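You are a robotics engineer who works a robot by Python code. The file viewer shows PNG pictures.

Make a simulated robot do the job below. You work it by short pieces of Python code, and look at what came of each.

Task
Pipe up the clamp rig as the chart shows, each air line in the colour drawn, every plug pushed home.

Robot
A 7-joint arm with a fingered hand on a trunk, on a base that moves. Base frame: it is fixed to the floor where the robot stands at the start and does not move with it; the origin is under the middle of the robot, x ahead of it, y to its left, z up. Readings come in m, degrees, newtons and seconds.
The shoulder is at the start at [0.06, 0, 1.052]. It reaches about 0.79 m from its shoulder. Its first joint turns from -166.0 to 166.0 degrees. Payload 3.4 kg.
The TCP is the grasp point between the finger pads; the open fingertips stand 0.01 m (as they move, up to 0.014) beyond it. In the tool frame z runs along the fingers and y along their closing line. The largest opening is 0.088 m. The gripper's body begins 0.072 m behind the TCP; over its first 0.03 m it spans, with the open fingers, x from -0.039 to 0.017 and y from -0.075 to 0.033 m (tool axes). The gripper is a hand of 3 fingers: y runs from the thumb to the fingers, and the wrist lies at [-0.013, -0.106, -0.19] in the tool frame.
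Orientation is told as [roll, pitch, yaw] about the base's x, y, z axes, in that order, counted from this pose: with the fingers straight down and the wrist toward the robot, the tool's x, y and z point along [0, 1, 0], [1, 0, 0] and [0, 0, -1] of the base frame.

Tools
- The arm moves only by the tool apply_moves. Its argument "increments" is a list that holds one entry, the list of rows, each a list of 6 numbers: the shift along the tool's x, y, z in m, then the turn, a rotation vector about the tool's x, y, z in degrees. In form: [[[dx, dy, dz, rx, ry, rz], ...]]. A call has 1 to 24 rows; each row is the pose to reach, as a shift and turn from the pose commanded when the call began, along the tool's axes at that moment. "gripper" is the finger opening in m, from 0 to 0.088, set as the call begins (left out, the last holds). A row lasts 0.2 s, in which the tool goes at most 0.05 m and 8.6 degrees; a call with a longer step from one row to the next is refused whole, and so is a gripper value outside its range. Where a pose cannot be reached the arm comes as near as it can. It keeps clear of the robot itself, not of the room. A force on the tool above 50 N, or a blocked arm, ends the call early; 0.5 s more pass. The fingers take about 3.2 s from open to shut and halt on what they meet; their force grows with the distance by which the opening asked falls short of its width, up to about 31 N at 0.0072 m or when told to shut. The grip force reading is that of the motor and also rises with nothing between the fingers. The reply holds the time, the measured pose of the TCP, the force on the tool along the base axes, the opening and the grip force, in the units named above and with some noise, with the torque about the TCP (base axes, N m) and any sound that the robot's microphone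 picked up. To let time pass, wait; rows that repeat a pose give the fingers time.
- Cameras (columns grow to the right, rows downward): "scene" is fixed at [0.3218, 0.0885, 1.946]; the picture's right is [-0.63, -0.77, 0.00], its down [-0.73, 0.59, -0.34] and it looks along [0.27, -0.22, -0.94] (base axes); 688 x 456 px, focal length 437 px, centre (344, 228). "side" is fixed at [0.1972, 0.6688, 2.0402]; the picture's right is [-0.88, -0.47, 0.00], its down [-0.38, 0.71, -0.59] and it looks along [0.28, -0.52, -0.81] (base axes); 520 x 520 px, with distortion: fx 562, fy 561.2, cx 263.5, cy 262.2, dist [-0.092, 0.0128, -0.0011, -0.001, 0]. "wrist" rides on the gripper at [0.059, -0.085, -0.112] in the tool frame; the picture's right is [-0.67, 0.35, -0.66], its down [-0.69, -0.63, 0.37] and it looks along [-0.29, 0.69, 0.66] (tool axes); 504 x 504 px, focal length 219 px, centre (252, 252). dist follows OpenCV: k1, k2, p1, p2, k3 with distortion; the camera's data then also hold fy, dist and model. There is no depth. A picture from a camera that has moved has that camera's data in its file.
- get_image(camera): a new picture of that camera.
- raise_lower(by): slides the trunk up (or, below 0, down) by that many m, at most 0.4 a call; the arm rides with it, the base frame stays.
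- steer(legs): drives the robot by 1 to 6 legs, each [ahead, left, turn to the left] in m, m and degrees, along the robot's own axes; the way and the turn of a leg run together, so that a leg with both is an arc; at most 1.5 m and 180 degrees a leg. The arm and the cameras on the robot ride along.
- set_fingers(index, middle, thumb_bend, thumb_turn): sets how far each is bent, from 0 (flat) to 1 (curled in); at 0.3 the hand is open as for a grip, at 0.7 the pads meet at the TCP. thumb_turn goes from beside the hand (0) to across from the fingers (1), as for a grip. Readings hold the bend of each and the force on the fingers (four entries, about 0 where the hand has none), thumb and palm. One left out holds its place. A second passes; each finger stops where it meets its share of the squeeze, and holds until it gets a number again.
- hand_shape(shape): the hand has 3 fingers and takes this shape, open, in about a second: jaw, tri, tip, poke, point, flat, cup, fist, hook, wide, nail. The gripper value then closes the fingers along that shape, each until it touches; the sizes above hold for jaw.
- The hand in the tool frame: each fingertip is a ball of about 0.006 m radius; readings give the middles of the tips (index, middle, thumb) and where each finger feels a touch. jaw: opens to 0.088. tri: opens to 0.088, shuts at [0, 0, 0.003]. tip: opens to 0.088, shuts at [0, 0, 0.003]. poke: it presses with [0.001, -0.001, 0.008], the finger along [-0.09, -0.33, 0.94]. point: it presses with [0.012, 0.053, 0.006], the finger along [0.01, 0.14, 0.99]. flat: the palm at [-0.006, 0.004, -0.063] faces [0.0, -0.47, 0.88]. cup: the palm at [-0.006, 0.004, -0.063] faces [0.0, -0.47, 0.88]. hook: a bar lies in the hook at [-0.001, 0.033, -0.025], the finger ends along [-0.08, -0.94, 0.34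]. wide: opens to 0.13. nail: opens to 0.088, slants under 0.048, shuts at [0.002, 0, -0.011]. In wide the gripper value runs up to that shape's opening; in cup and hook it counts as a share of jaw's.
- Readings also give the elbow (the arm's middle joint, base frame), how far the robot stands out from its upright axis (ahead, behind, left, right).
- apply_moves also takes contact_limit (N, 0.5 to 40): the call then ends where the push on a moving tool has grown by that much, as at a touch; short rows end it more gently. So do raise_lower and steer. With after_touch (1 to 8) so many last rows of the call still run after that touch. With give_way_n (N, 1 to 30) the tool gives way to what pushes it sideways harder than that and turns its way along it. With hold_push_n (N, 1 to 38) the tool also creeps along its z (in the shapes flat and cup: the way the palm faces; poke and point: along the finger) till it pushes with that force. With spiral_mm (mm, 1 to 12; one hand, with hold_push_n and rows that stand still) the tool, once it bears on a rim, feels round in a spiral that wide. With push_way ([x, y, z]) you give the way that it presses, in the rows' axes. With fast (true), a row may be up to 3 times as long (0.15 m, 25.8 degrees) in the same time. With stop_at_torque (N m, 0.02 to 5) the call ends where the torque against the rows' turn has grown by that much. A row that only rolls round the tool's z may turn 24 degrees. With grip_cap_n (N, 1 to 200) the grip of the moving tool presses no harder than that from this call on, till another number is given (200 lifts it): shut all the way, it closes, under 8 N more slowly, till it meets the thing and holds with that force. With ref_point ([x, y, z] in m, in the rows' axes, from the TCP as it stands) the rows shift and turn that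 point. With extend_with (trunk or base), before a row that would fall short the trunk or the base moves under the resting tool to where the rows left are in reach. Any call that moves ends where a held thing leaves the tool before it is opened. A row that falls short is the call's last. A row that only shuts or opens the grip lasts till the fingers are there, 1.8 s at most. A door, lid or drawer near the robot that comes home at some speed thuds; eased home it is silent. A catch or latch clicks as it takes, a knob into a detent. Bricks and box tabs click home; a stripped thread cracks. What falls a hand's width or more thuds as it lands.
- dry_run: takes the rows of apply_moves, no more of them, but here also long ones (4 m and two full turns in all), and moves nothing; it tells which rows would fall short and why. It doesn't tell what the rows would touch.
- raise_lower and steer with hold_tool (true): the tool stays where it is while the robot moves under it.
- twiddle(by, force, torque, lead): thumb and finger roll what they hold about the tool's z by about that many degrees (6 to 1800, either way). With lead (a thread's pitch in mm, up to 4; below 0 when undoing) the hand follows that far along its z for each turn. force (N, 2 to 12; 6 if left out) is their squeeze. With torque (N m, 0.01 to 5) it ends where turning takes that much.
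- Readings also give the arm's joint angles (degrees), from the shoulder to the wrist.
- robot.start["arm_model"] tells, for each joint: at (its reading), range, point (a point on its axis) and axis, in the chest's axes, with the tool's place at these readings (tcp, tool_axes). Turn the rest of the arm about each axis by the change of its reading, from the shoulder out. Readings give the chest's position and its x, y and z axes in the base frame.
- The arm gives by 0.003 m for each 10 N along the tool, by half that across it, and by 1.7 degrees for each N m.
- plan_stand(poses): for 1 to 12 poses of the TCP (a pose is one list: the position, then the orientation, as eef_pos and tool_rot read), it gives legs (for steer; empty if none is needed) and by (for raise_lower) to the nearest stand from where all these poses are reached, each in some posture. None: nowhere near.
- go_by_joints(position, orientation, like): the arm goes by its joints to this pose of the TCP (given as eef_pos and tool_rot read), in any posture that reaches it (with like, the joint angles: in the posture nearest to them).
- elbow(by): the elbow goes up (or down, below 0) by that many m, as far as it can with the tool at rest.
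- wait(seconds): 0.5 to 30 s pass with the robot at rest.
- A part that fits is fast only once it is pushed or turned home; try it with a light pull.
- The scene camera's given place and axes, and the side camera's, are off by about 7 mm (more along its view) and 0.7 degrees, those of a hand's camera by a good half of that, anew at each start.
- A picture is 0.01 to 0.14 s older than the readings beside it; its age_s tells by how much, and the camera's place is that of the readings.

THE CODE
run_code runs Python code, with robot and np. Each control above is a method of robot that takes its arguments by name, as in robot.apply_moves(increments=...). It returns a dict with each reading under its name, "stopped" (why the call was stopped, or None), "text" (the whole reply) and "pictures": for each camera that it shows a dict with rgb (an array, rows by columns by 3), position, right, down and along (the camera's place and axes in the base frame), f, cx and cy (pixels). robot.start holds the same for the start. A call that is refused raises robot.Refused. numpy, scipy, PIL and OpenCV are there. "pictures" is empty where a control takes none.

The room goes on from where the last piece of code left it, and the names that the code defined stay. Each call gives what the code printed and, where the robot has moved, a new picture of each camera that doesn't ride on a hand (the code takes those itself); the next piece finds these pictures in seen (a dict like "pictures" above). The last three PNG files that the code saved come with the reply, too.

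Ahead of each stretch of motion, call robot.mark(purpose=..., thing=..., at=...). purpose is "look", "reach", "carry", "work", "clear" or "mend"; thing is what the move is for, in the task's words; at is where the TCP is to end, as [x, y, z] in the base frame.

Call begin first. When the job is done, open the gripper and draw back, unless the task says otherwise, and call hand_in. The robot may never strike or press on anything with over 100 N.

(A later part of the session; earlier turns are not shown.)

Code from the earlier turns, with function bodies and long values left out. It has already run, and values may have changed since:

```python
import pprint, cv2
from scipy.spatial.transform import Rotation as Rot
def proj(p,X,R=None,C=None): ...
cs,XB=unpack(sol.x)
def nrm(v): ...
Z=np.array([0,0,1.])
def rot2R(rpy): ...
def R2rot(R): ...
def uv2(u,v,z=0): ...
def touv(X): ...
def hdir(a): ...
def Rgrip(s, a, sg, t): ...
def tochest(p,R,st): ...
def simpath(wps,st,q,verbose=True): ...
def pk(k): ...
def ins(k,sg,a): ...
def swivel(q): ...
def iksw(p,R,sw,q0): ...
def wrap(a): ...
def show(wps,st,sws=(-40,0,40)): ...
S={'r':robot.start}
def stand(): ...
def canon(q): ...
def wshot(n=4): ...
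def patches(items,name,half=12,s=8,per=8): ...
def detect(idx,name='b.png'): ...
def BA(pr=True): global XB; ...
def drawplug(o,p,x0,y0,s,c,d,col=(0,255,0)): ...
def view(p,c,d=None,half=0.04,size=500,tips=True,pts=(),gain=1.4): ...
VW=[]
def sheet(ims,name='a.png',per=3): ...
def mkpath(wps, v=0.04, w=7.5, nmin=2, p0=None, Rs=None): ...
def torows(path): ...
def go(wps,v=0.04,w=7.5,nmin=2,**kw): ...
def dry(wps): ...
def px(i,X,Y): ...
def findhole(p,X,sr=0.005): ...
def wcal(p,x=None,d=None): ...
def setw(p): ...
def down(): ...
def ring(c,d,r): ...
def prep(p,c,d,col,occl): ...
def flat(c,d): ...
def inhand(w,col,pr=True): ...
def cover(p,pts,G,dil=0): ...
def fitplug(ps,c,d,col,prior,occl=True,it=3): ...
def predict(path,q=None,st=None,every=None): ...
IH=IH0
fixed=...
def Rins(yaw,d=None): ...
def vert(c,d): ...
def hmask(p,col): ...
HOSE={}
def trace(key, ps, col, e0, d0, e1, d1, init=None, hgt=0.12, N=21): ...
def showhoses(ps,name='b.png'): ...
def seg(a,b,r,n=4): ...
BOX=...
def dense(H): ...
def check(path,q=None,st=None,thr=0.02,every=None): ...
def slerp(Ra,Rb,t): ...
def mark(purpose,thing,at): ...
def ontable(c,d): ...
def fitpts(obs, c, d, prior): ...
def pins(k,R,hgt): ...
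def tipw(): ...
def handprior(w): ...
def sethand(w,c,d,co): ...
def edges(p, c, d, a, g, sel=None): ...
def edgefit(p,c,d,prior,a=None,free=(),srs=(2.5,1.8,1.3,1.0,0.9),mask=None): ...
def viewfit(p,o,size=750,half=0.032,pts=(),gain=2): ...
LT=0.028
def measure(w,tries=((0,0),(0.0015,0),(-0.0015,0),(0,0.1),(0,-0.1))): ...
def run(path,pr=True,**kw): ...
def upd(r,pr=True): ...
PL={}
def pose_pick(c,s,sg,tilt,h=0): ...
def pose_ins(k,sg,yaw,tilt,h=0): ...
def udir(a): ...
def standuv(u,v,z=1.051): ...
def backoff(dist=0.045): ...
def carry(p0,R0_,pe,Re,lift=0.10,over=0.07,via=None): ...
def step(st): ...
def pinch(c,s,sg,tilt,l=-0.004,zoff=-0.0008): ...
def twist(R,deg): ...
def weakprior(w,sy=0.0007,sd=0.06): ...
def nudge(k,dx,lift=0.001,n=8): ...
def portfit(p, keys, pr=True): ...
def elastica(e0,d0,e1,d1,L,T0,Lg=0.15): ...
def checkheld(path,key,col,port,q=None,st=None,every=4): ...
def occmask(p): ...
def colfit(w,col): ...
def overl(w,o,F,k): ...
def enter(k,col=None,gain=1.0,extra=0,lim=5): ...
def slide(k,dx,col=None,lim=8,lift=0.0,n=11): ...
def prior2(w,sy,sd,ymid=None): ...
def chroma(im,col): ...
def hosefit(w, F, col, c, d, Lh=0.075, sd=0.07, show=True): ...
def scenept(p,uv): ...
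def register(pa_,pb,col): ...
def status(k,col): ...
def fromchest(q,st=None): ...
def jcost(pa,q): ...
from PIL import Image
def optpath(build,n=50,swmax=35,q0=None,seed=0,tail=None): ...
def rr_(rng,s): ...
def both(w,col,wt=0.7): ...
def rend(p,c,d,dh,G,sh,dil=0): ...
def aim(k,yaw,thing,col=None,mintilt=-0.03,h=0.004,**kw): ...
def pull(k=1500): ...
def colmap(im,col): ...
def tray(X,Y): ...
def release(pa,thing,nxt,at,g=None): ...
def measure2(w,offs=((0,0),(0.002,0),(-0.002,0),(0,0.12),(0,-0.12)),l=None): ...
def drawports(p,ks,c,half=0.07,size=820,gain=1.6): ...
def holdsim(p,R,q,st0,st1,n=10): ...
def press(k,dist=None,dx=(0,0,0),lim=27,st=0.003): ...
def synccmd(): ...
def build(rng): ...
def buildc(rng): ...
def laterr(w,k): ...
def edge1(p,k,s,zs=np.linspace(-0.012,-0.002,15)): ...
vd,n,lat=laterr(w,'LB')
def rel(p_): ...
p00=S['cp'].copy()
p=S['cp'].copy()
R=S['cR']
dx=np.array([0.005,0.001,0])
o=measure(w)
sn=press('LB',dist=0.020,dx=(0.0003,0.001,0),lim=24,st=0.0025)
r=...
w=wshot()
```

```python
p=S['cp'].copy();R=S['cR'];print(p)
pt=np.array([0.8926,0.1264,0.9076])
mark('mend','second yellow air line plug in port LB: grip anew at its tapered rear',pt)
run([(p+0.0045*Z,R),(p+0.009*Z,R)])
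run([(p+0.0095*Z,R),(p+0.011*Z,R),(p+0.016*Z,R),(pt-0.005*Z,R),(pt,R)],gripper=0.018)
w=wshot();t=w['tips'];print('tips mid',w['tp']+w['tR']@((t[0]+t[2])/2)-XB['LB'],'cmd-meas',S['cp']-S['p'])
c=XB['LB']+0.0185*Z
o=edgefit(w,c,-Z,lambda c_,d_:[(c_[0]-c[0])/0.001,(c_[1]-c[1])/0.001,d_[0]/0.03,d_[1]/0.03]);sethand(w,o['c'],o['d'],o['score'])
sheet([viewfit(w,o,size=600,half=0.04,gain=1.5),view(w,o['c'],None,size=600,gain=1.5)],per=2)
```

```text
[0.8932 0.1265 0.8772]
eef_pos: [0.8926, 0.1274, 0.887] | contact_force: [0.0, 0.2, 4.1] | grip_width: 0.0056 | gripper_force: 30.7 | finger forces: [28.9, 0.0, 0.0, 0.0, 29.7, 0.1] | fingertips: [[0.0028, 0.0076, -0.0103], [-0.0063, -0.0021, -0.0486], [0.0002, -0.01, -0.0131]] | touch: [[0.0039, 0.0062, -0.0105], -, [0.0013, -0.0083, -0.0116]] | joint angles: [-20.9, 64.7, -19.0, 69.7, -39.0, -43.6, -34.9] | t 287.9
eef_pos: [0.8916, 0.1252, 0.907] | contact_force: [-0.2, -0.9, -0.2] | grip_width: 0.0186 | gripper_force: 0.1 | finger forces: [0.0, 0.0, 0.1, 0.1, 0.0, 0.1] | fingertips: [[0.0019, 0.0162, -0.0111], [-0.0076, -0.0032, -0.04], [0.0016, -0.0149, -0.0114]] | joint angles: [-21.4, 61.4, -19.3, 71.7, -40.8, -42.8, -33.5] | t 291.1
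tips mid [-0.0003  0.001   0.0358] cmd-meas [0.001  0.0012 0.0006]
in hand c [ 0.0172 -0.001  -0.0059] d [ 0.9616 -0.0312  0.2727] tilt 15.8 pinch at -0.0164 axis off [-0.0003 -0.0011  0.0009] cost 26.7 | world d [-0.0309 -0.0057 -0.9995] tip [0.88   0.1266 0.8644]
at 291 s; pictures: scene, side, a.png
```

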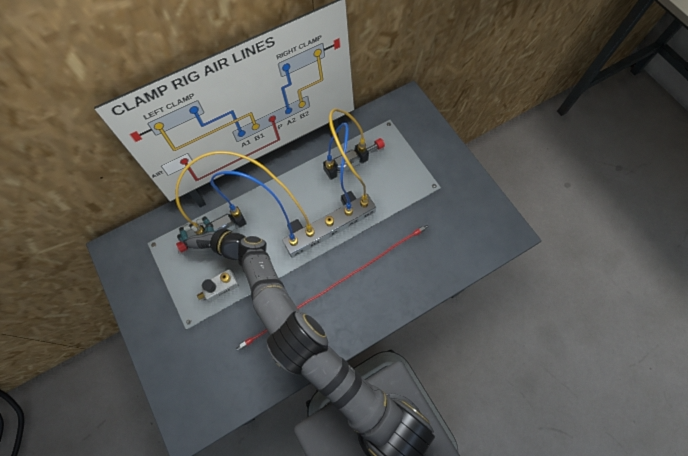

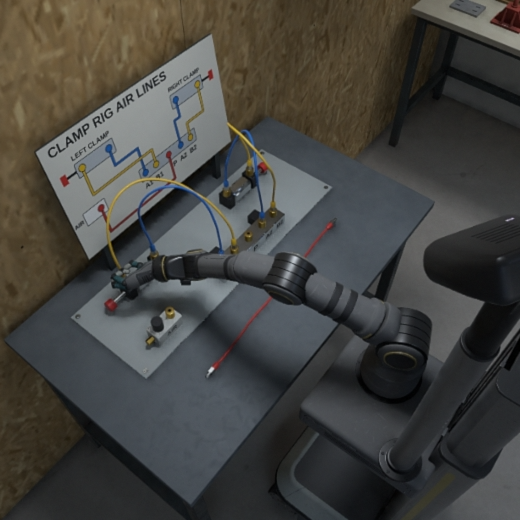

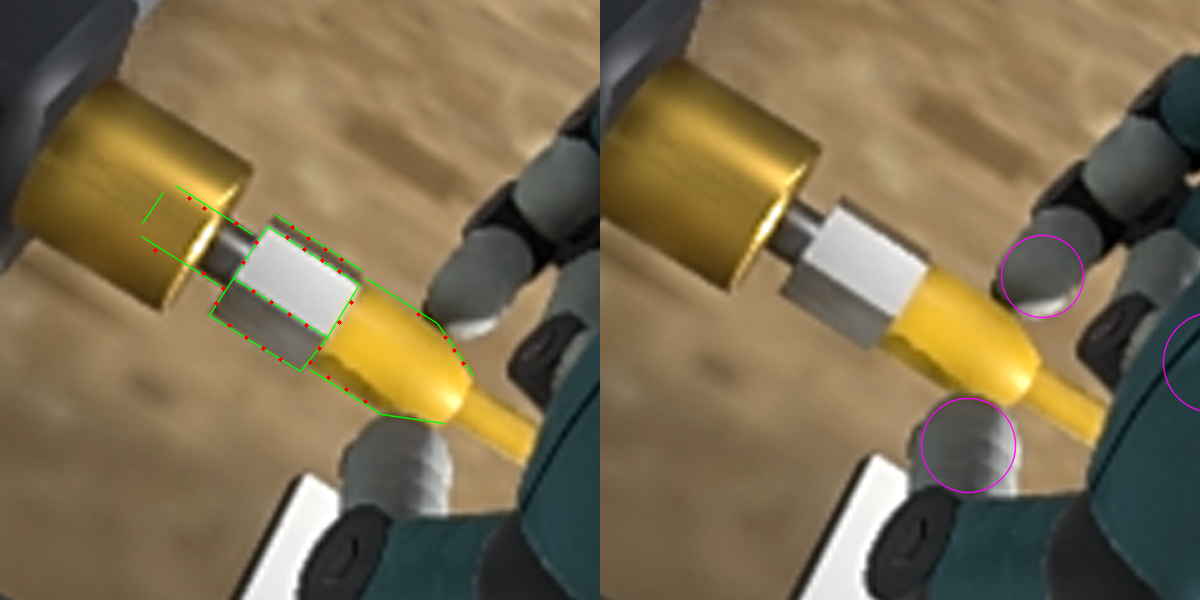

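```python
p=S['cp']+np.array([0.001,0,0]);R=S['cR']
r=run([(p,R)]*3,gripper=0.0,grip_cap_n=200)
mark('work','second yellow air line plug into left clamp port B',p-0.008*Z)
r=run([(p-0.0028*i*Z,R) for i in range(1,9)],contact_limit=33);sn='snap' in r['text']
synccmd()
if sn:
    p=S['cp']+((r['contact_force'][2]+5)/1700+0.002)*Z
    r=run(mkpath([(p,S['cR'])],v=0.007)+[(p,S['cR'])]*2)
F=fixed(8);w=wshot()
sheet([view(w,XB['LB']+0.015*Z,None,size=700,half=0.04,tips=False,gain=1.7)],per=1)
```

```text
eef_pos: [0.8942, 0.1276, 0.91] | contact_force: [1.5, -1.0, 5.1] | mean force: [1.0, 0.75, 4.78] | grip_width: 0.0046 | gripper_force: 30.5 | finger forces: [22.8, 0.1, 0.0, 0.0, 23.3, 0.1] | fingertips: [[0.0031, 0.0061, -0.011], [-0.008, -0.003, -0.0472], [0.0016, -0.0089, -0.0124]] | touch: [[0.0039, 0.0036, -0.0115], -, [0.0027, -0.0064, -0.0109]] | joint angles: [-21.3, 61.4, -19.3, 71.1, -41.1, -42.5, -33.0] | t 293.0
eef_pos: [0.8944, 0.1287, 0.9029] | contact_force: [1.4, -0.1, 32.8] | grip_width: 0.0028 | gripper_force: 30.7 | finger forces: [36.9, 0.0, 0.1, 0.0, 30.5, 0.0] | fingertips: [[0.0032, 0.008, -0.0107], [-0.0082, -0.0024, -0.0492], [-0.0018, -0.0087, -0.0132]] | touch: [[0.0041, 0.0049, -0.0112], -, [-0.0001, -0.0059, -0.0107]] | joint angles: [-20.8, 63.7, -18.9, 69.4, -39.7, -43.6, -34.0] | heard: snap | t 295.0
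cmd est change [ 0.0002 -0.0003 -0.0004] vs meas [-0.0006 -0.0026 -0.0181]
eef_pos: [0.895, 0.1271, 0.9083] | contact_force: [-0.4, 1.3, -6.5] | mean force: [-0.28, 1.07, -5.61] | grip_width: 0.0003 | gripper_force: 31.5 | finger forces: [9.8, 0.0, 0.1, 0.1, 6.6, 0.1] | fingertips: [[0.0026, 0.0038, -0.0113], [-0.0082, -0.0024, -0.0492], [0.0, -0.0074, -0.0127]] | touch: [[0.0052, 0.0013, -0.0117], -, [0.0032, -0.0072, -0.0125]] | joint angles: [-21.1, 61.5, -19.1, 71.0, -41.1, -42.5, -33.2] | t 297.2
at 297 s; pictures: scene, side, a.png
```

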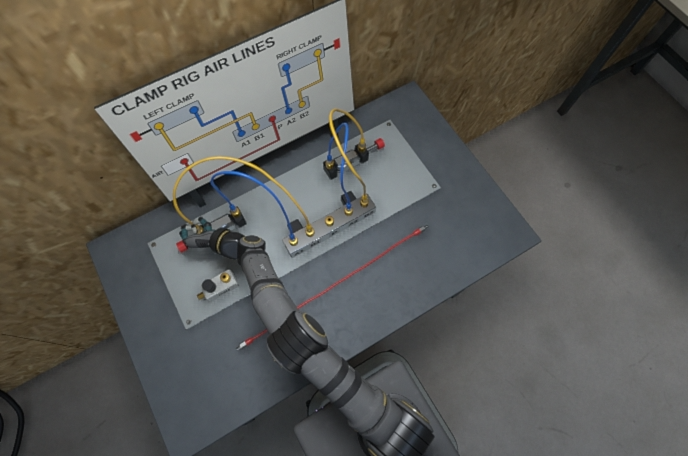

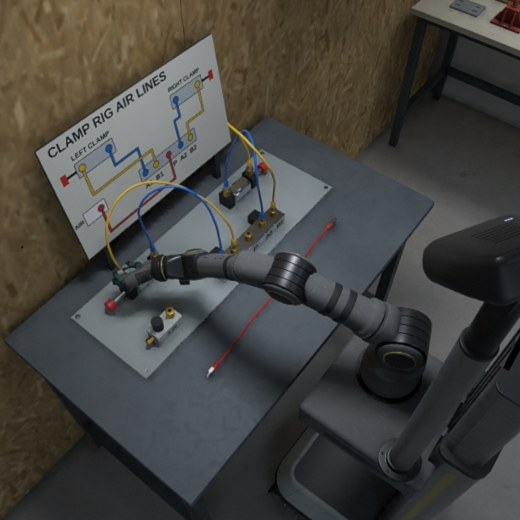

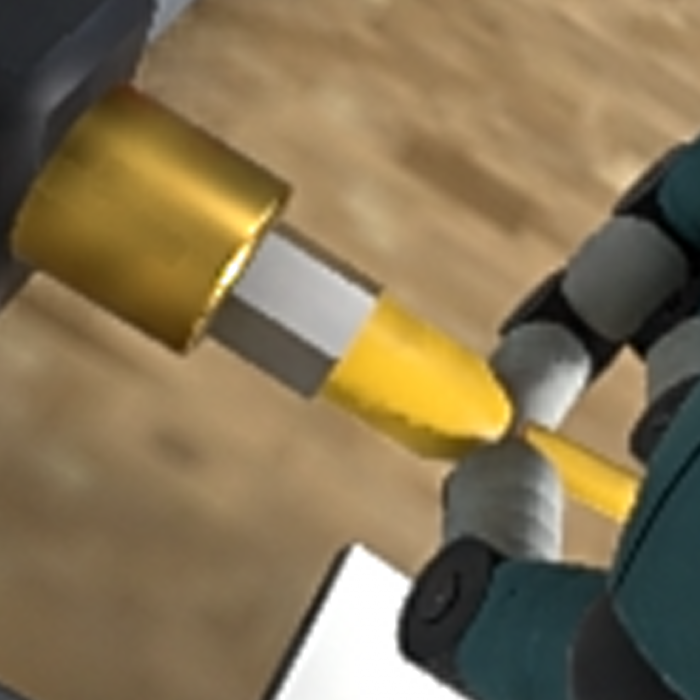

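```python
trace('Y2',F,'y',XB['B1']+0.014*Z,-Z,XB['LB']+0.014*Z,-Z,hgt=0.19);trace('B1',F,'b',XB['A1']+0.014*Z,-Z,XB['LA']+0.014*Z,-Z,init=HOSE['B1'][1:-1]);showhoses(F)
print(np.array([touv(x) for x in HOSE['Y2']])[::3])
synccmd()
c,s=PL['RL'];pg,Rp=pose_pick(c,s,1,20)
def build(rng):
    a=backoff(0.09)+0.025*Z;b=pg+0.10*Z;g=rng.uniform(0.4,0.7);A,ra=rr_(rng,3)
    vp=uv2(-0.325+rng.normal(0,0.01),-0.07+rng.normal(0,0.01),0.94)
    return mkpath([(backoff(0.04),S['cR']),(a,slerp(S['cR'],Rp,0.15)),(vp,A@slerp(S['cR'],Rp,g)),(b,Rp),(pg+0.035*Z,Rp)]),(round(g,2),ra,touv(vp))
out=optpath(build,8,tail=[(pg,Rp)])
pa=out[0][1];check(pa,every=3,thr=0.04)
ims=[]
for p in F:
    im=view(p,uv2(-0.335,0,0.865),None,half=0.06,size=600,tips=False,gain=1.6,pts=[XB['AIR']]);_,x0,y0,s_=VW[-1]
    for z in (0.88,0.855):
        q=((proj(p,ring(uv2(-0.3535,0,z),Z,0.016))-[x0,y0])*s_).astype(np.int32);cv2.polylines(im,[q],True,(0,255,255),1,cv2.LINE_AA)
    ims.append(im)
sheet(ims,per=2)
```

```text
Y2 cost 52 top 1.098
B1 cost 18 top 1.110
[[-0.0599  0.0003  0.862 ]
 [-0.0628  0.0158  0.9593]
 [-0.0835  0.0622  1.0314]
 [-0.1233  0.1242  1.0808]
 [-0.1924  0.1743  1.0982]
 [-0.2714  0.1886  1.0657]
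 [-0.3158  0.1699  0.9935]
 [-0.3128  0.1501  0.9074]]
cmd est change [ 0.      0.0002 -0.0002] vs meas [-0.0012 -0.0007  0.0006]
2693 n20 (0.58, array([ 2.,  1., -1.]), array([-0.3104, -0.0504,  0.94  ])) [-21.  30.   6. 135.   6. -26.  24.] sw -3 mm 60 dq 11
2715 n20 (0.55, array([-0.,  2.,  4.]), array([-0.3376, -0.0549,  0.94  ])) [-21.  30.   6. 135.   6. -26.  24.] sw -3 mm 60 dq 11
2759 n20 (0.49, array([ 3., -0.,  4.]), array([-0.3317, -0.0665,  0.94  ])) [-22.  30.   5. 135.   5. -26.  25.] sw -3 mm 60 dq 11
2801 n20 (0.61, array([-1., -0.,  2.]), array([-0.3229, -0.0664,  0.94  ])) [-20.  30.   6. 135.   6. -26.  24.] sw -3 mm 60 dq 11
 row 2 [-27.  44. -18.  96. -31. -43. -38.] elbow z 1.21 sw 13
 row 5 [-29.  32. -15. 110. -20. -35. -30.] elbow z 1.25 sw 8
 row 8 [-31.  23. -12. 119. -10. -26. -21.] elbow z 1.28 sw 5
 row 11 [-32.  15. -11. 125.   2. -18. -12.] elbow z 1.29 sw 3
 row 14 [-33.  11.  -9. 131.  12. -11.  -2.] elbow z 1.30 sw 2
 row 17 [-23.  14.   4. 137.   9. -13.  20.] elbow z 1.30 sw -1
 row 19 [-21.  22.   6. 137.   7. -20.  24.] elbow z 1.28 sw -2
 err 0.000 margin 10 maxdq 11 | hoseY2/thumb 11@0; hoseY2/index 12@0; hoseY2/middle 21@0; table/thumb 30@19; table/index 31@19; pLB/thumb 32@0; pLB/index 33@0
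at 297 s; pictures: scene, side, b.png, a.png
```

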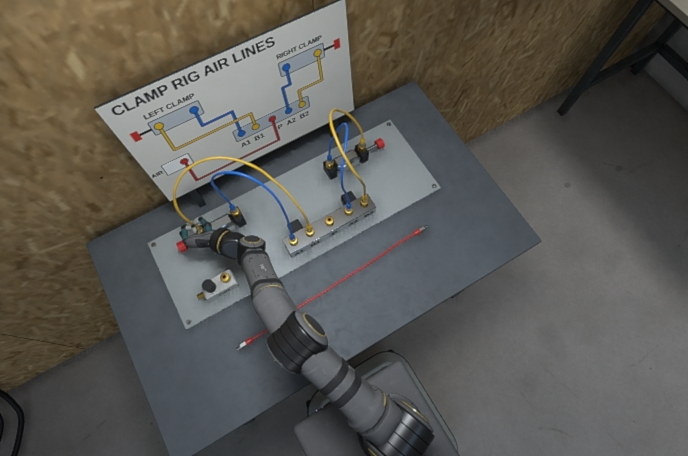

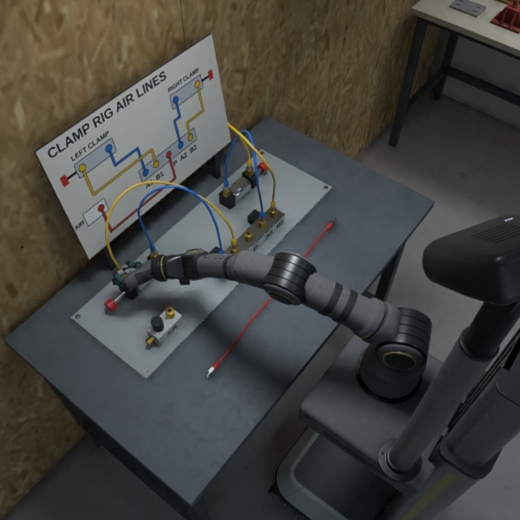

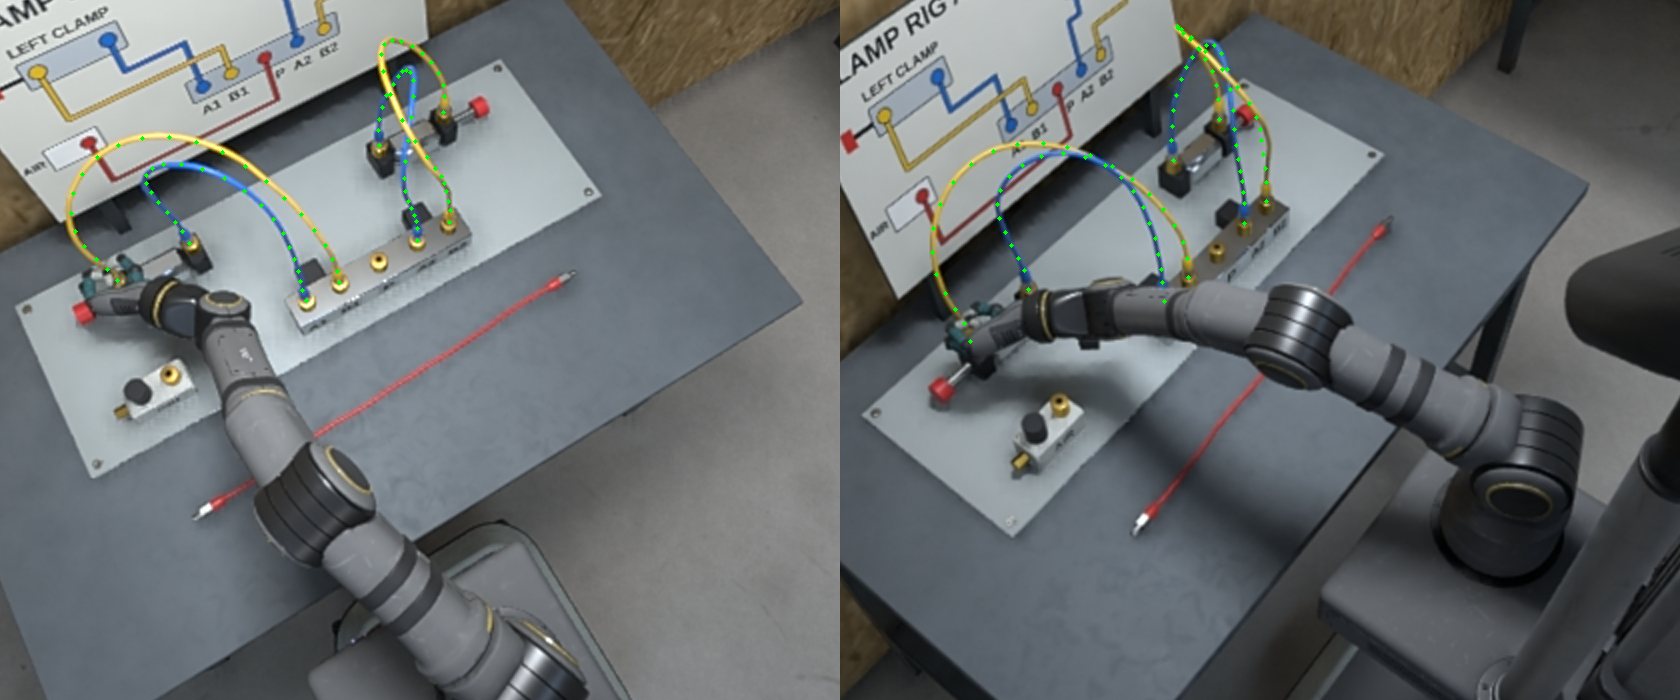

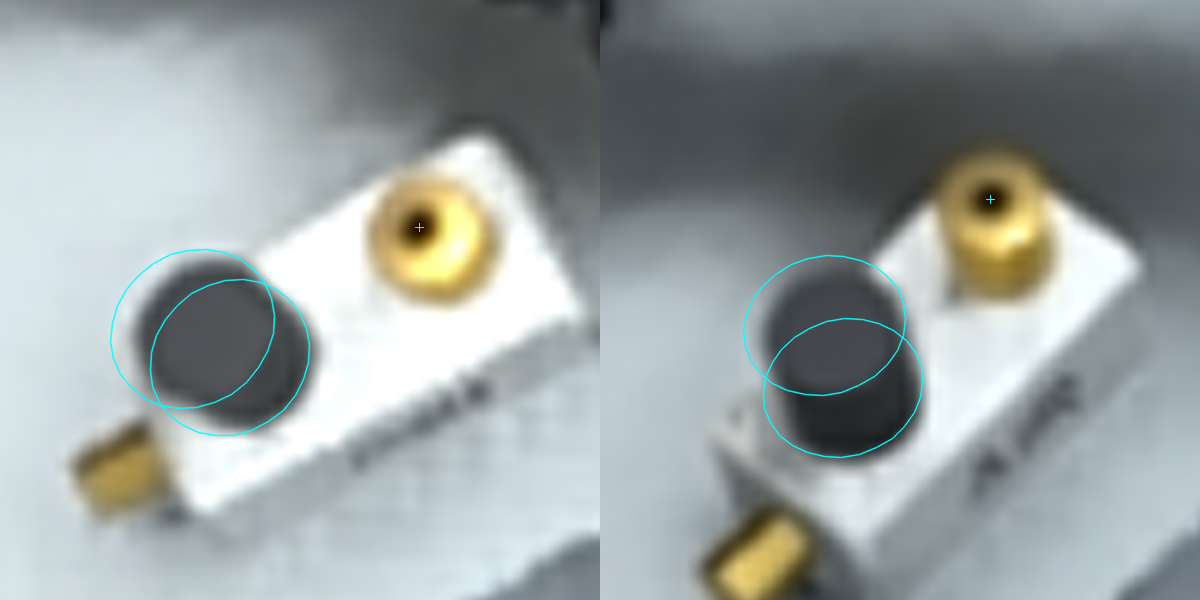

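```python
BOX['knob']=(-0.367,-0.338,-0.014,0.014,0.877)
release(pa,'second yellow air line plug at left clamp port B','red air line, left plug',pg)
print('cmd-meas',S['cp']-S['p']);synccmd()
w=wshot();F=fixed(8);c,s=PL['RL']
sheet([view(w,c,s,size=550),view(w,c,None,size=550,tips=False),Image.fromarray(w['rgb']).resize((550,550))]+[view(p,c,s,size=550,tips=False) for p in F]+[drawports(w,['AIR'],XB['AIR'],half=0.06,size=550)])
portfit(w,['AIR'])
```

```text
eef_pos: [0.8908, 0.1264, 0.9083] | contact_force: [0.8, 0.1, 0.2] | grip_width: 0.0296 | gripper_force: 0.1 | finger forces: [0.0, 0.0, 0.1, 0.0, 0.0, 0.0] | fingertips: [[0.0007, 0.0206, -0.011], [-0.0081, -0.0034, -0.0392], [0.0006, -0.0209, -0.0119]] | joint angles: [-21.3, 60.9, -19.1, 72.2, -40.8, -42.9, -33.7] | t 298.5
eef_pos: [0.5789, 0.2053, 0.8334] | contact_force: [1.1, -0.4, -0.5] | grip_width: 0.0293 | gripper_force: 0.1 | finger forces: [0.0, 0.0, 0.0, 0.0, 0.1, 0.1] | fingertips: [[0.0009, 0.0199, -0.0097], [-0.0081, -0.0034, -0.0392], [0.0006, -0.0209, -0.0119]] | joint angles: [-19.7, 21.4, 7.2, 135.9, 7.8, -18.4, 23.1] | t 303.0
cmd-meas [-0.0013 -0.0014 -0.0022]
cmd est change [-0.0005  0.0002  0.0035] vs meas [-0.0018 -0.0013  0.0013]
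AIR dist 0.255 lateral 0.0005 radius 0.0111
ports appear shifted by [0.0002 0.0005] yaw -2.2283298079223462e-18 res [-0. -0.]
at 303 s; pictures: scene, side, a.png
```

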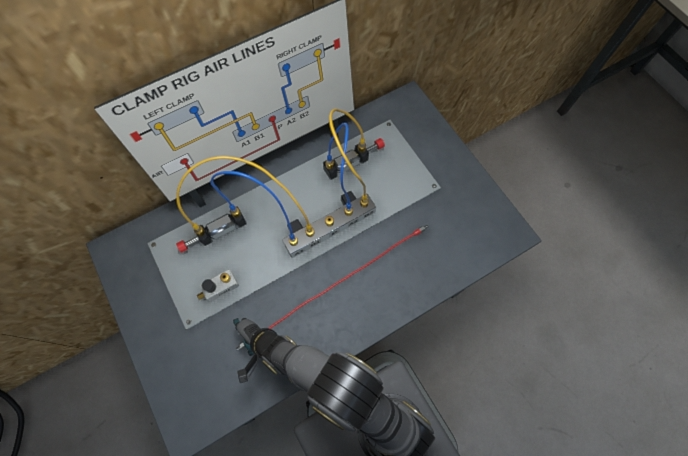

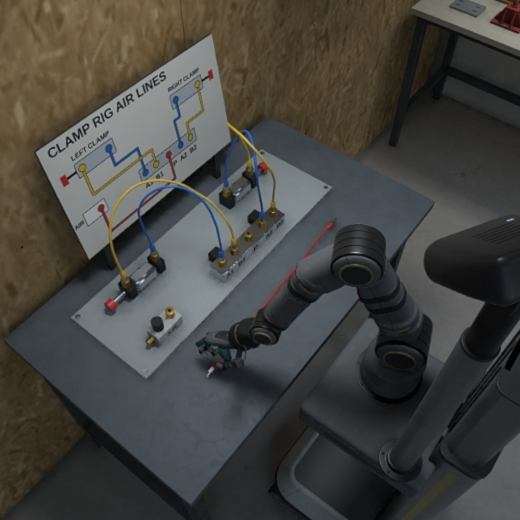

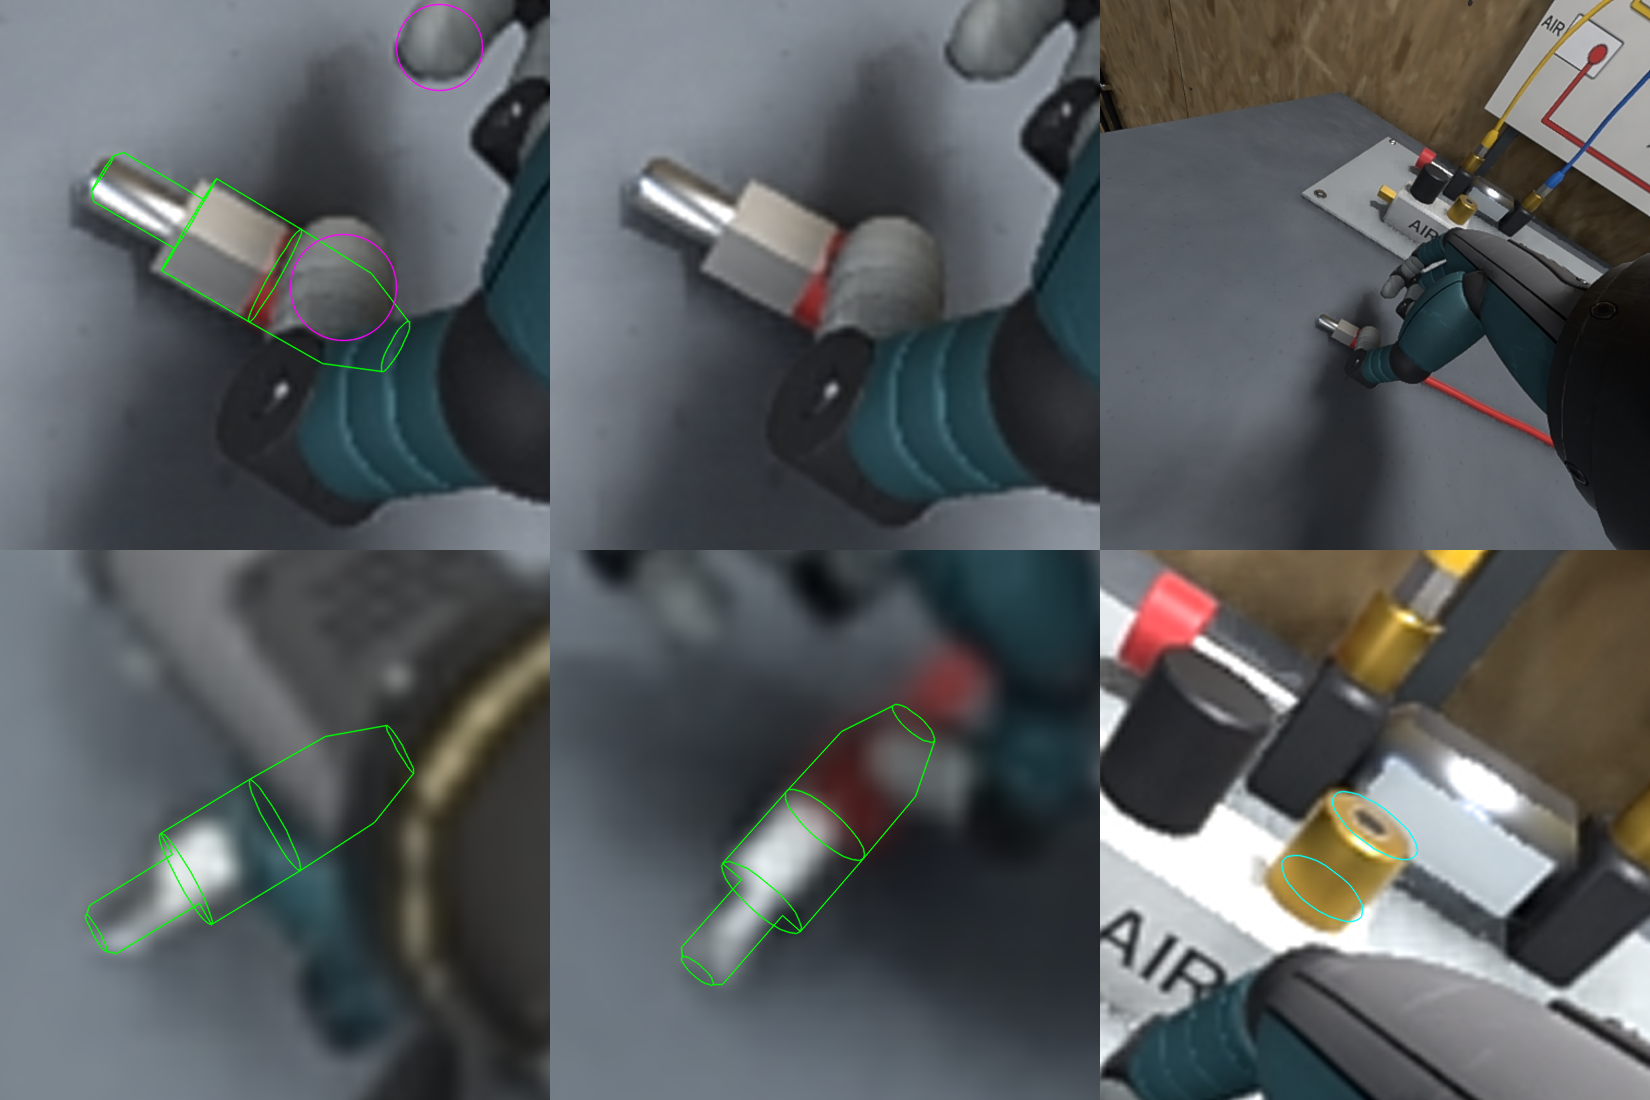

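```python
print(np.degrees(Rot.from_matrix(S['cR']@S['R'].T).as_rotvec()))
S['cR']=S['R'].copy()
r=pinch(c+0.0013*s,s,1,20,l=-0.007)
w=wshot();o=measure2(w,l=0.007)
sheet([viewfit(w,o,size=600,gain=1.6),view(w,o['c'],None,size=600,tips=True,gain=1.6)],per=2)
print('cmd-meas',S['cp']-S['p'])
def buildc(rng):
    p0,R0_=S['cp'],S['cR']
    yaw=rng.uniform(-3,3);Ri=Rins(yaw);p_=pins('AIR',Ri,0.018);A,a=rr_(rng,3)
    wps=[(p0+0.05*Z,slerp(R0_,Ri,0.08)),(uv2(-0.325,-0.08,0.96),A@slerp(R0_,Ri,0.6)),(p_+0.03*Z,Ri),(p_,Ri)]
    return [(p0+0.001*Z,R0_),(p0+0.005*Z,R0_)]+mkpath(wps,v=0.035,w=6.8,p0=p0+0.005*Z,Rs=R0_),(round(yaw,1),a)
o3=optpath(buildc,6)
pa=o3[0][1];check(pa+[(pa[-1][0]-0.027*Z,pa[-1][1])],every=3,thr=0.04)
```

```text
[-0.0581 -0.3958  0.0993]
eef_pos: [0.5781, 0.2022, 0.7963] | contact_force: [-1.0, -0.3, 5.6] | grip_width: 0.029 | gripper_force: 0.1 | finger forces: [2.0, 1.1, 0.0, 0.0, 2.0, 0.0] | fingertips: [[0.001, 0.0205, -0.0107], [-0.0081, -0.0034, -0.0392], [0.0006, -0.0209, -0.0119]] | touch: [[-0.0036, 0.0157, -0.0055], [-0.0064, 0.0009, -0.0201], [-0.0012, -0.0204, -0.005]] | joint angles: [-18.9, 30.1, 7.4, 134.4, 6.1, -25.6, 23.4] | t 304.5
eef_pos: [0.5769, 0.2024, 0.7939] | contact_force: [-1.0, 0.2, 0.6] | mean force: [-0.46, -0.38, 3.17] | grip_width: 0.0105 | gripper_force: 10.1 | finger forces: [6.7, 0.0, 0.0, 0.0, 7.3, 0.0] | fingertips: [[0.0029, 0.0077, -0.012], [-0.0068, -0.0032, -0.0452], [0.0023, -0.0135, -0.0132]] | touch: [[0.0024, 0.0048, -0.0123], -, [0.0016, -0.0099, -0.0116]] | joint angles: [-19.1, 30.2, 7.4, 134.5, 6.2, -25.9, 23.3] | t 306.3
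tips z [0.8061 0.8072]
['30.0', '20.0', '20.7', '25.0', '22.3']
in hand c [ 0.0102 -0.004  -0.014 ] d [ 0.9324 -0.0468  0.3583] tilt 21.0 pinch at -0.0066 axis off [ 0.0014 -0.0008 -0.0038] cost 30.0 | world d [ 0.0995  0.9949 -0.0158] tip [0.5765 0.2355 0.8102]
fits ['30.3:-0.11', '30.1:-0.11', '29.6:-0.07', '29.6:-0.08', '29.7:-0.08', '30.3:-0.11']
in hand c [ 0.0102 -0.0041 -0.0141] d [ 0.9331 -0.048   0.3565] tilt 20.9 pinch at -0.0066 axis off [ 0.0014 -0.0009 -0.0039] cost 30.3 | world d [ 0.0984  0.9951 -0.0138] tip [0.5764 0.2355 0.8103]
cmd-meas [ 0.0003 -0.0012  0.0017]
2529 n21 (-2.8, array([ 4., -2.,  1.])) [-28.  35. -17. 117. -29. -52. -52.] sw 10 mm 63 dq 7
2568 n22 (1.9, array([1., 4., 3.])) [-23.  36. -13. 115. -37. -54. -50.] sw 8 mm 61 dq 6
2604 n22 (2.2, array([-1.,  1.,  3.])) [-23.  36. -14. 115. -38. -54. -49.] sw 9 mm 61 dq 6
2674 n22 (0.8, array([-0.,  2.,  0.])) [-25.  36. -16. 115. -35. -54. -49.] sw 9 mm 61 dq 7
 row 2 [-21.  26.   6. 136.   8. -24.  21.] elbow z 1.27 sw -3
 row 5 [-31.  16.  -3. 138.  14. -23.   1.] elbow z 1.29 sw 1
 row 8 [-35.  11.  -7. 137.  11. -26. -16.] elbow z 1.30 sw 1
 row 11 [-34.  11.  -9. 135.   0. -31. -26.] elbow z 1.30 sw 2
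 row 14 [-32.  16. -12. 130. -13. -37. -35.] elbow z 1.29 sw 3
 row 17 [-30.  25. -15. 123. -25. -45. -44.] elbow z 1.27 sw 6
 row 20 [-28.  35. -17. 117. -29. -52. -52.] elbow z 1.24 sw 10
 row 21 [-28.  40. -16. 115. -27. -56. -53.] elbow z 1.23 sw 11
 err 0.000 margin 9 maxdq 7 | table/thumb -4@0; table/index -4@0; table/middle 11@0; knob/index 11@21; pAIR/thumb 18@21; pAIR/index 20@21; knob/middle 31@21; pAIR/middle 36@21; knob/palm 37@21; table/palm 37@0; air/thumb 38@21
at 307 s; pictures: scene, side, a.png
```

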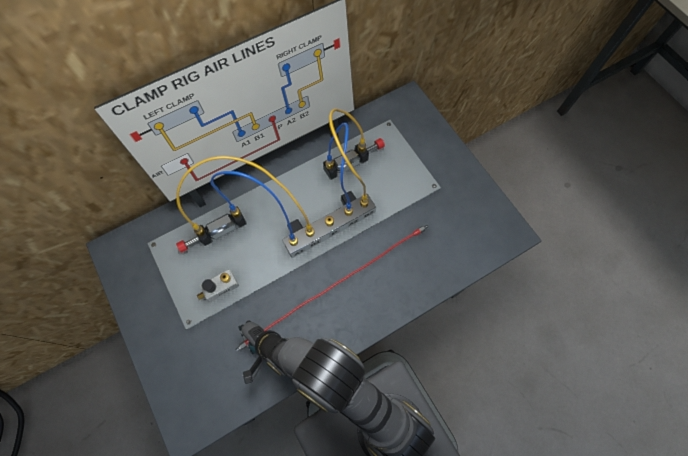

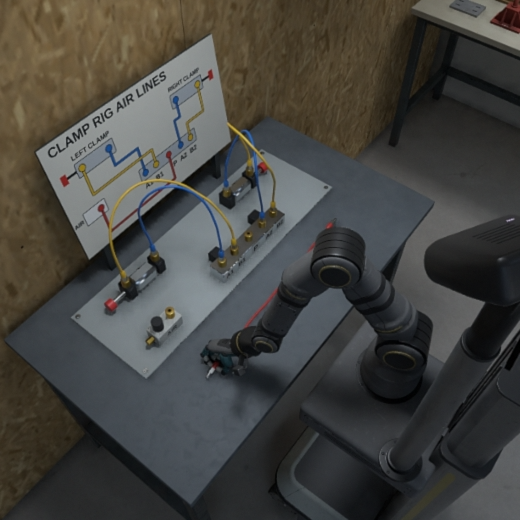

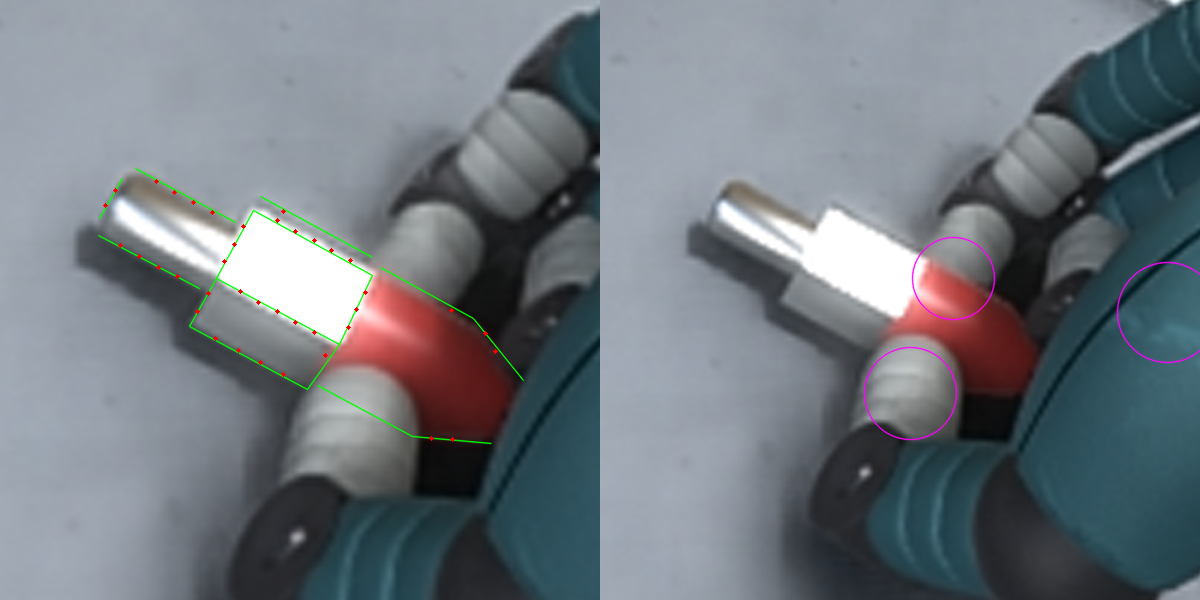

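```python
yaw=o3[0][2][0]
mark('carry','red air line plug to the AIR port',pa[-1][0])
r=run(pa,gripper=0.0,grip_cap_n=200)
def gettouch(r):
    tc=r.get('touch')
    if isinstance(tc,str): tc=eval(tc.replace(' -,',' None,').replace('[-,','[None,').replace(' -]',' None]'))
    return np.array([tc[0],tc[2]],float)
TC=[gettouch(r)]
F=fixed(8);w=wshot(8);o=measure2(w);print('tip error',tipw()-XB['AIR'],'cmd-meas',S['cp']-S['p'],np.degrees(Rot.from_matrix(S['cR']@S['R'].T).as_rotvec()));synccmd()
vd,n,lat=laterr(w,'AIR');w0=w;FITS=[dict(IH)]
sheet([viewfit(w,o,size=820,half=0.045,pts=[XB['AIR']],gain=1.5),Image.fromarray(w['rgb']).resize((820,820))],per=2)
```

```text
eef_pos: [0.7503, 0.1457, 0.9184] | contact_force: [-1.2, -0.1, 0.1] | grip_width: 0.0053 | gripper_force: 14.0 | finger forces: [15.8, 0.0, 0.0, 0.1, 15.7, 0.1] | fingertips: [[0.0026, 0.0073, -0.0104], [-0.0068, -0.002, -0.0492], [0.0034, -0.0125, -0.011]] | touch: [[0.0026, 0.0046, -0.0102], -, [0.0029, -0.0088, -0.011]] | joint angles: [-28.6, 35.8, -17.7, 116.2, -29.4, -52.8, -50.9] | t 311.6
['23.3', '10.5', '31.5', '10.1', '22.4']
in hand c [ 0.0099 -0.0019 -0.0107] d [0.9533 0.0978 0.2859] tilt 16.6 pinch at -0.0066 axis off [ 0.0006  0.     -0.0019] cost 31.5 | world d [-0.0388  0.1595 -0.9864] tip [0.7357 0.1517 0.8853]
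fits ['33.3:-0.07', '33.5:-0.07', '33.3:-0.07', '33.1:-0.07', '32.9:-0.07', '33.4:-0.07']
in hand c [ 0.0098 -0.0019 -0.0107] d [0.9531 0.1005 0.2855] tilt 16.6 pinch at -0.0066 axis off [ 0.0006  0.     -0.0019] cost 33.5 | world d [-0.0385  0.1622 -0.986 ] tip [0.7357 0.1517 0.8853]
tip error [0.0034 0.0047 0.0169] cmd-meas [-0.0007  0.0012  0.0007] [-0.07   -0.0773 -0.0859]
cmd est change [-0.0003  0.0001 -0.0013] vs meas [-0.001   0.0013 -0.0006]
AIR dist 0.140 lateral -0.0005 radius 0.0115
ports appear shifted by [ 0.0002 -0.0005] yaw -3.8833018549840025e-19 res [-0. -0.]
vd [ 0.9082  0.4184 -0.    ] lateral 0.0034 | depth meas 0.0051 cmd 0.0047 | height meas 0.0169 cmd 0.0163
at 312 s; pictures: scene, side, a.png
```

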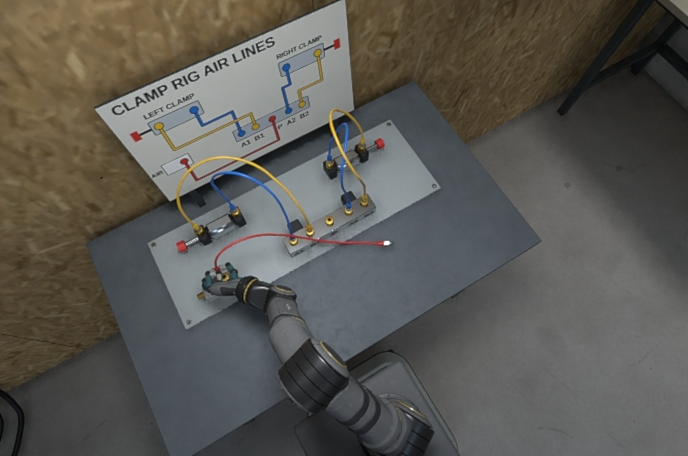

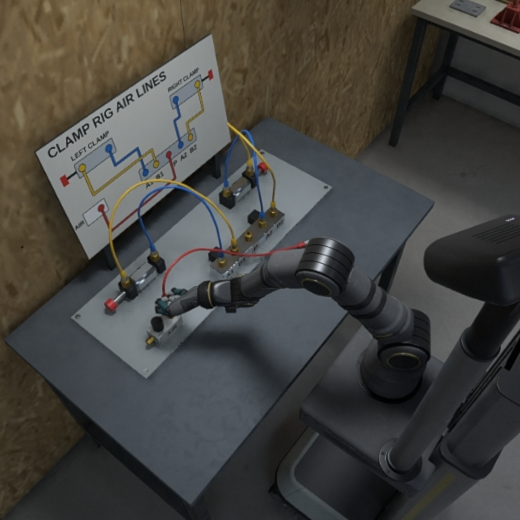

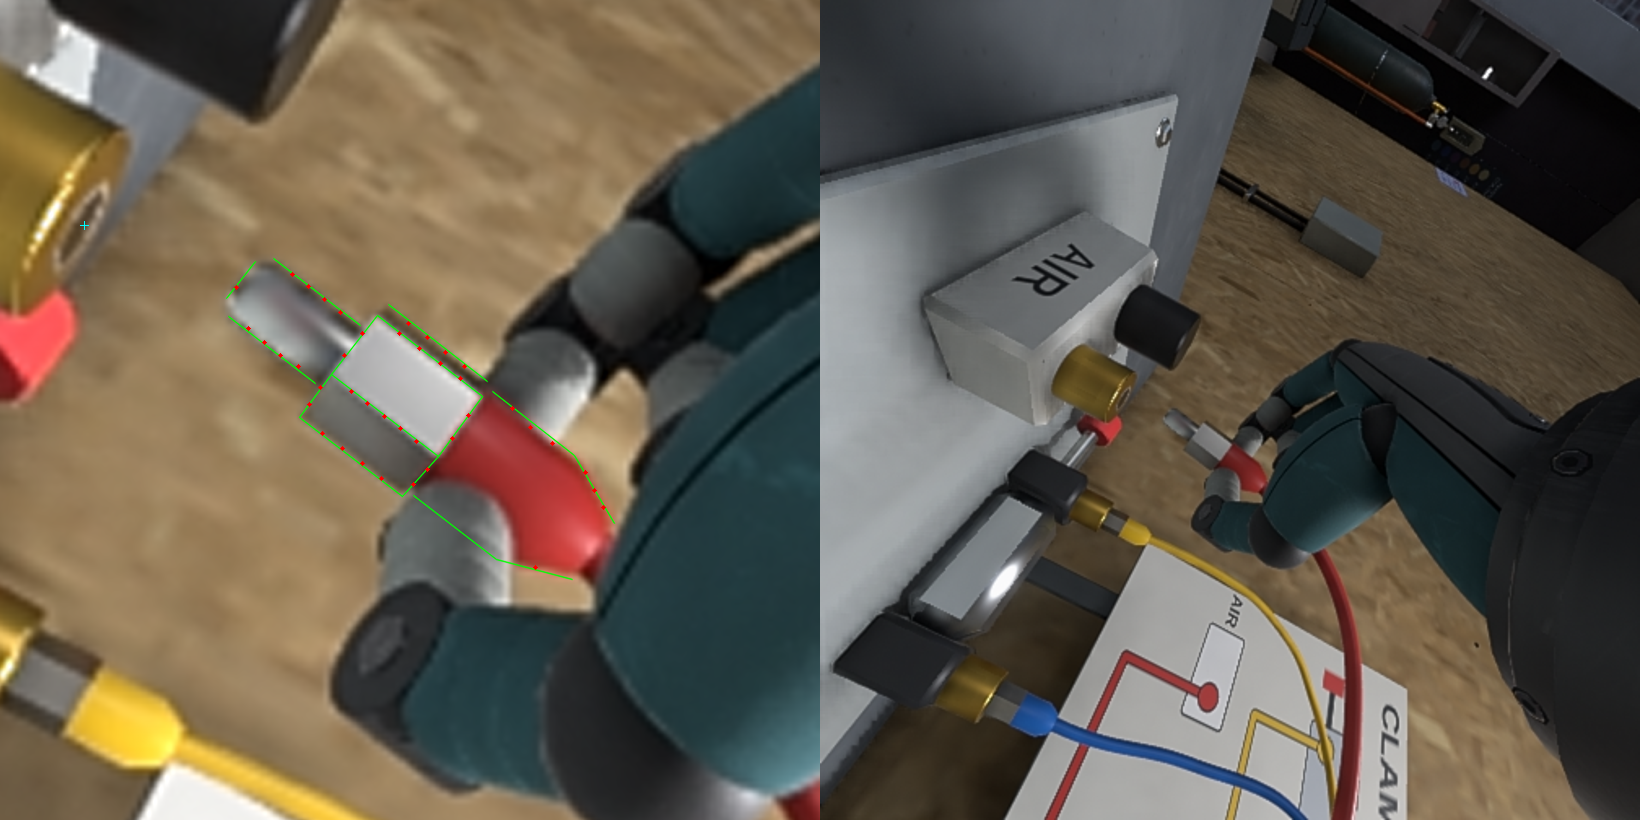

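```python
w,o,F=aim('AIR',yaw,'red air line plug into the AIR port',gripper=0.0,grip_cap_n=30)
TC.append(gettouch(S['r']));FITS.append(dict(IH))
vd,n,lat=laterr(w,'AIR')
def rel2(p_,k,others):
    tp=IH['c']+LT*IH['d'];A=[];b_=[]
    for kk in [k]+others:
        a,nb,vb=edge1(p_,kk,1);b,_,_=edge1(p_,kk,-1);A.append([nb[0],nb[1],np.linalg.norm((XB[kk]-p_['C'])[:2])]);b_.append((a-b)/2);print(kk,'rad %.2f lat %.2f'%(11+(a+b)*500,(a-b)*500))
        if kk==k: n0,v0=nb,vb
    x=np.linalg.lstsq(np.array(A+[[0,0,0.12],[0.3,0,0],[0,0.3,0]])*np.array([3]+[1]*(len(A)+2))[:,None],np.array(b_+[0,0,0])*np.array([3]+[1]*(len(A)+2)),rcond=None)[0];e=p_['tp']+p_['tR']@tp-XB[k]
    print('shift',x[:2]*1000,'depth %.2f lat %.2f h %.2f'%((e[:2]-x[:2])@v0[:2]*1000,(e@n0-b_[0])*1000,e[2]*1000))
rel2(w,'AIR',['LB','LA'])
print(np.mean(TC,0),[f['c']+LT*f['d'] for f in FITS])
sheet([viewfit(w,o,size=820,half=0.04,pts=[XB['AIR']],gain=1.5),view(w,XB['AIR'],None,size=820,half=0.025,tips=False,gain=1.5)],per=2)
```

```text
row 2 [-30.  42. -19. 116. -26. -57. -61.] elbow z 1.22 sw 13
 err 0.000 margin 31 maxdq 5 | knob/index -3@2; pAIR/index 8@2; pAIR/thumb 11@2
eef_pos: [0.7478, 0.1454, 0.9063] | contact_force: [-0.6, -0.4, 0.6] | grip_width: 0.0054 | gripper_force: 13.4 | finger forces: [15.0, 0.0, 0.0, 0.0, 15.1, 0.0] | fingertips: [[0.0049, 0.0088, -0.0105], [-0.0068, -0.002, -0.0492], [0.0034, -0.0134, -0.0111]] | touch: [[0.0057, 0.0048, -0.0102], -, [0.0027, -0.0087, -0.0111]] | joint angles: [-30.5, 37.9, -19.3, 116.6, -28.2, -54.0, -58.8] | t 312.7
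fits ['31.0:-0.18', '30.2:-0.18', '30.6:-0.18', '30.4:-0.18', '30.3:-0.18', '30.8:-0.18']
in hand c [ 0.0105 -0.0028 -0.0107] d [ 0.96   -0.0607  0.2732] tilt 15.9 pinch at -0.0062 axis off [ 0.0004 -0.0001 -0.0015] cost 31.0 | world d [-0.0458 -0.12   -0.9917] tip [0.7329 0.1415 0.8718]
tip error [ 0.0006 -0.0055  0.0034] cmd-meas [-0.0024  0.0006  0.0004]
AIR dist 0.143 lateral 0.0000 radius 0.0113
ports appear shifted by [0. 0.] yaw 0.0 res [0. 0.]
vd [ 0.8857  0.4643 -0.    ] lateral -0.0052 | depth meas -0.0021 cmd -0.0039 | height meas 0.0034 cmd 0.0037
AIR rad 11.31 lat 0.03
LB rad 11.22 lat 0.16
LA rad 11.16 lat -0.54
shift [-0.5536 -0.2999] depth -1.44 lat -5.21 h 3.38
[[ 0.0042  0.0047 -0.0102]
 [ 0.0028 -0.0088 -0.0111]] [array([ 0.0365,  0.0009, -0.0027]), array([ 0.0374, -0.0045, -0.003 ])]
at 313 s; pictures: scene, side, a.png
```

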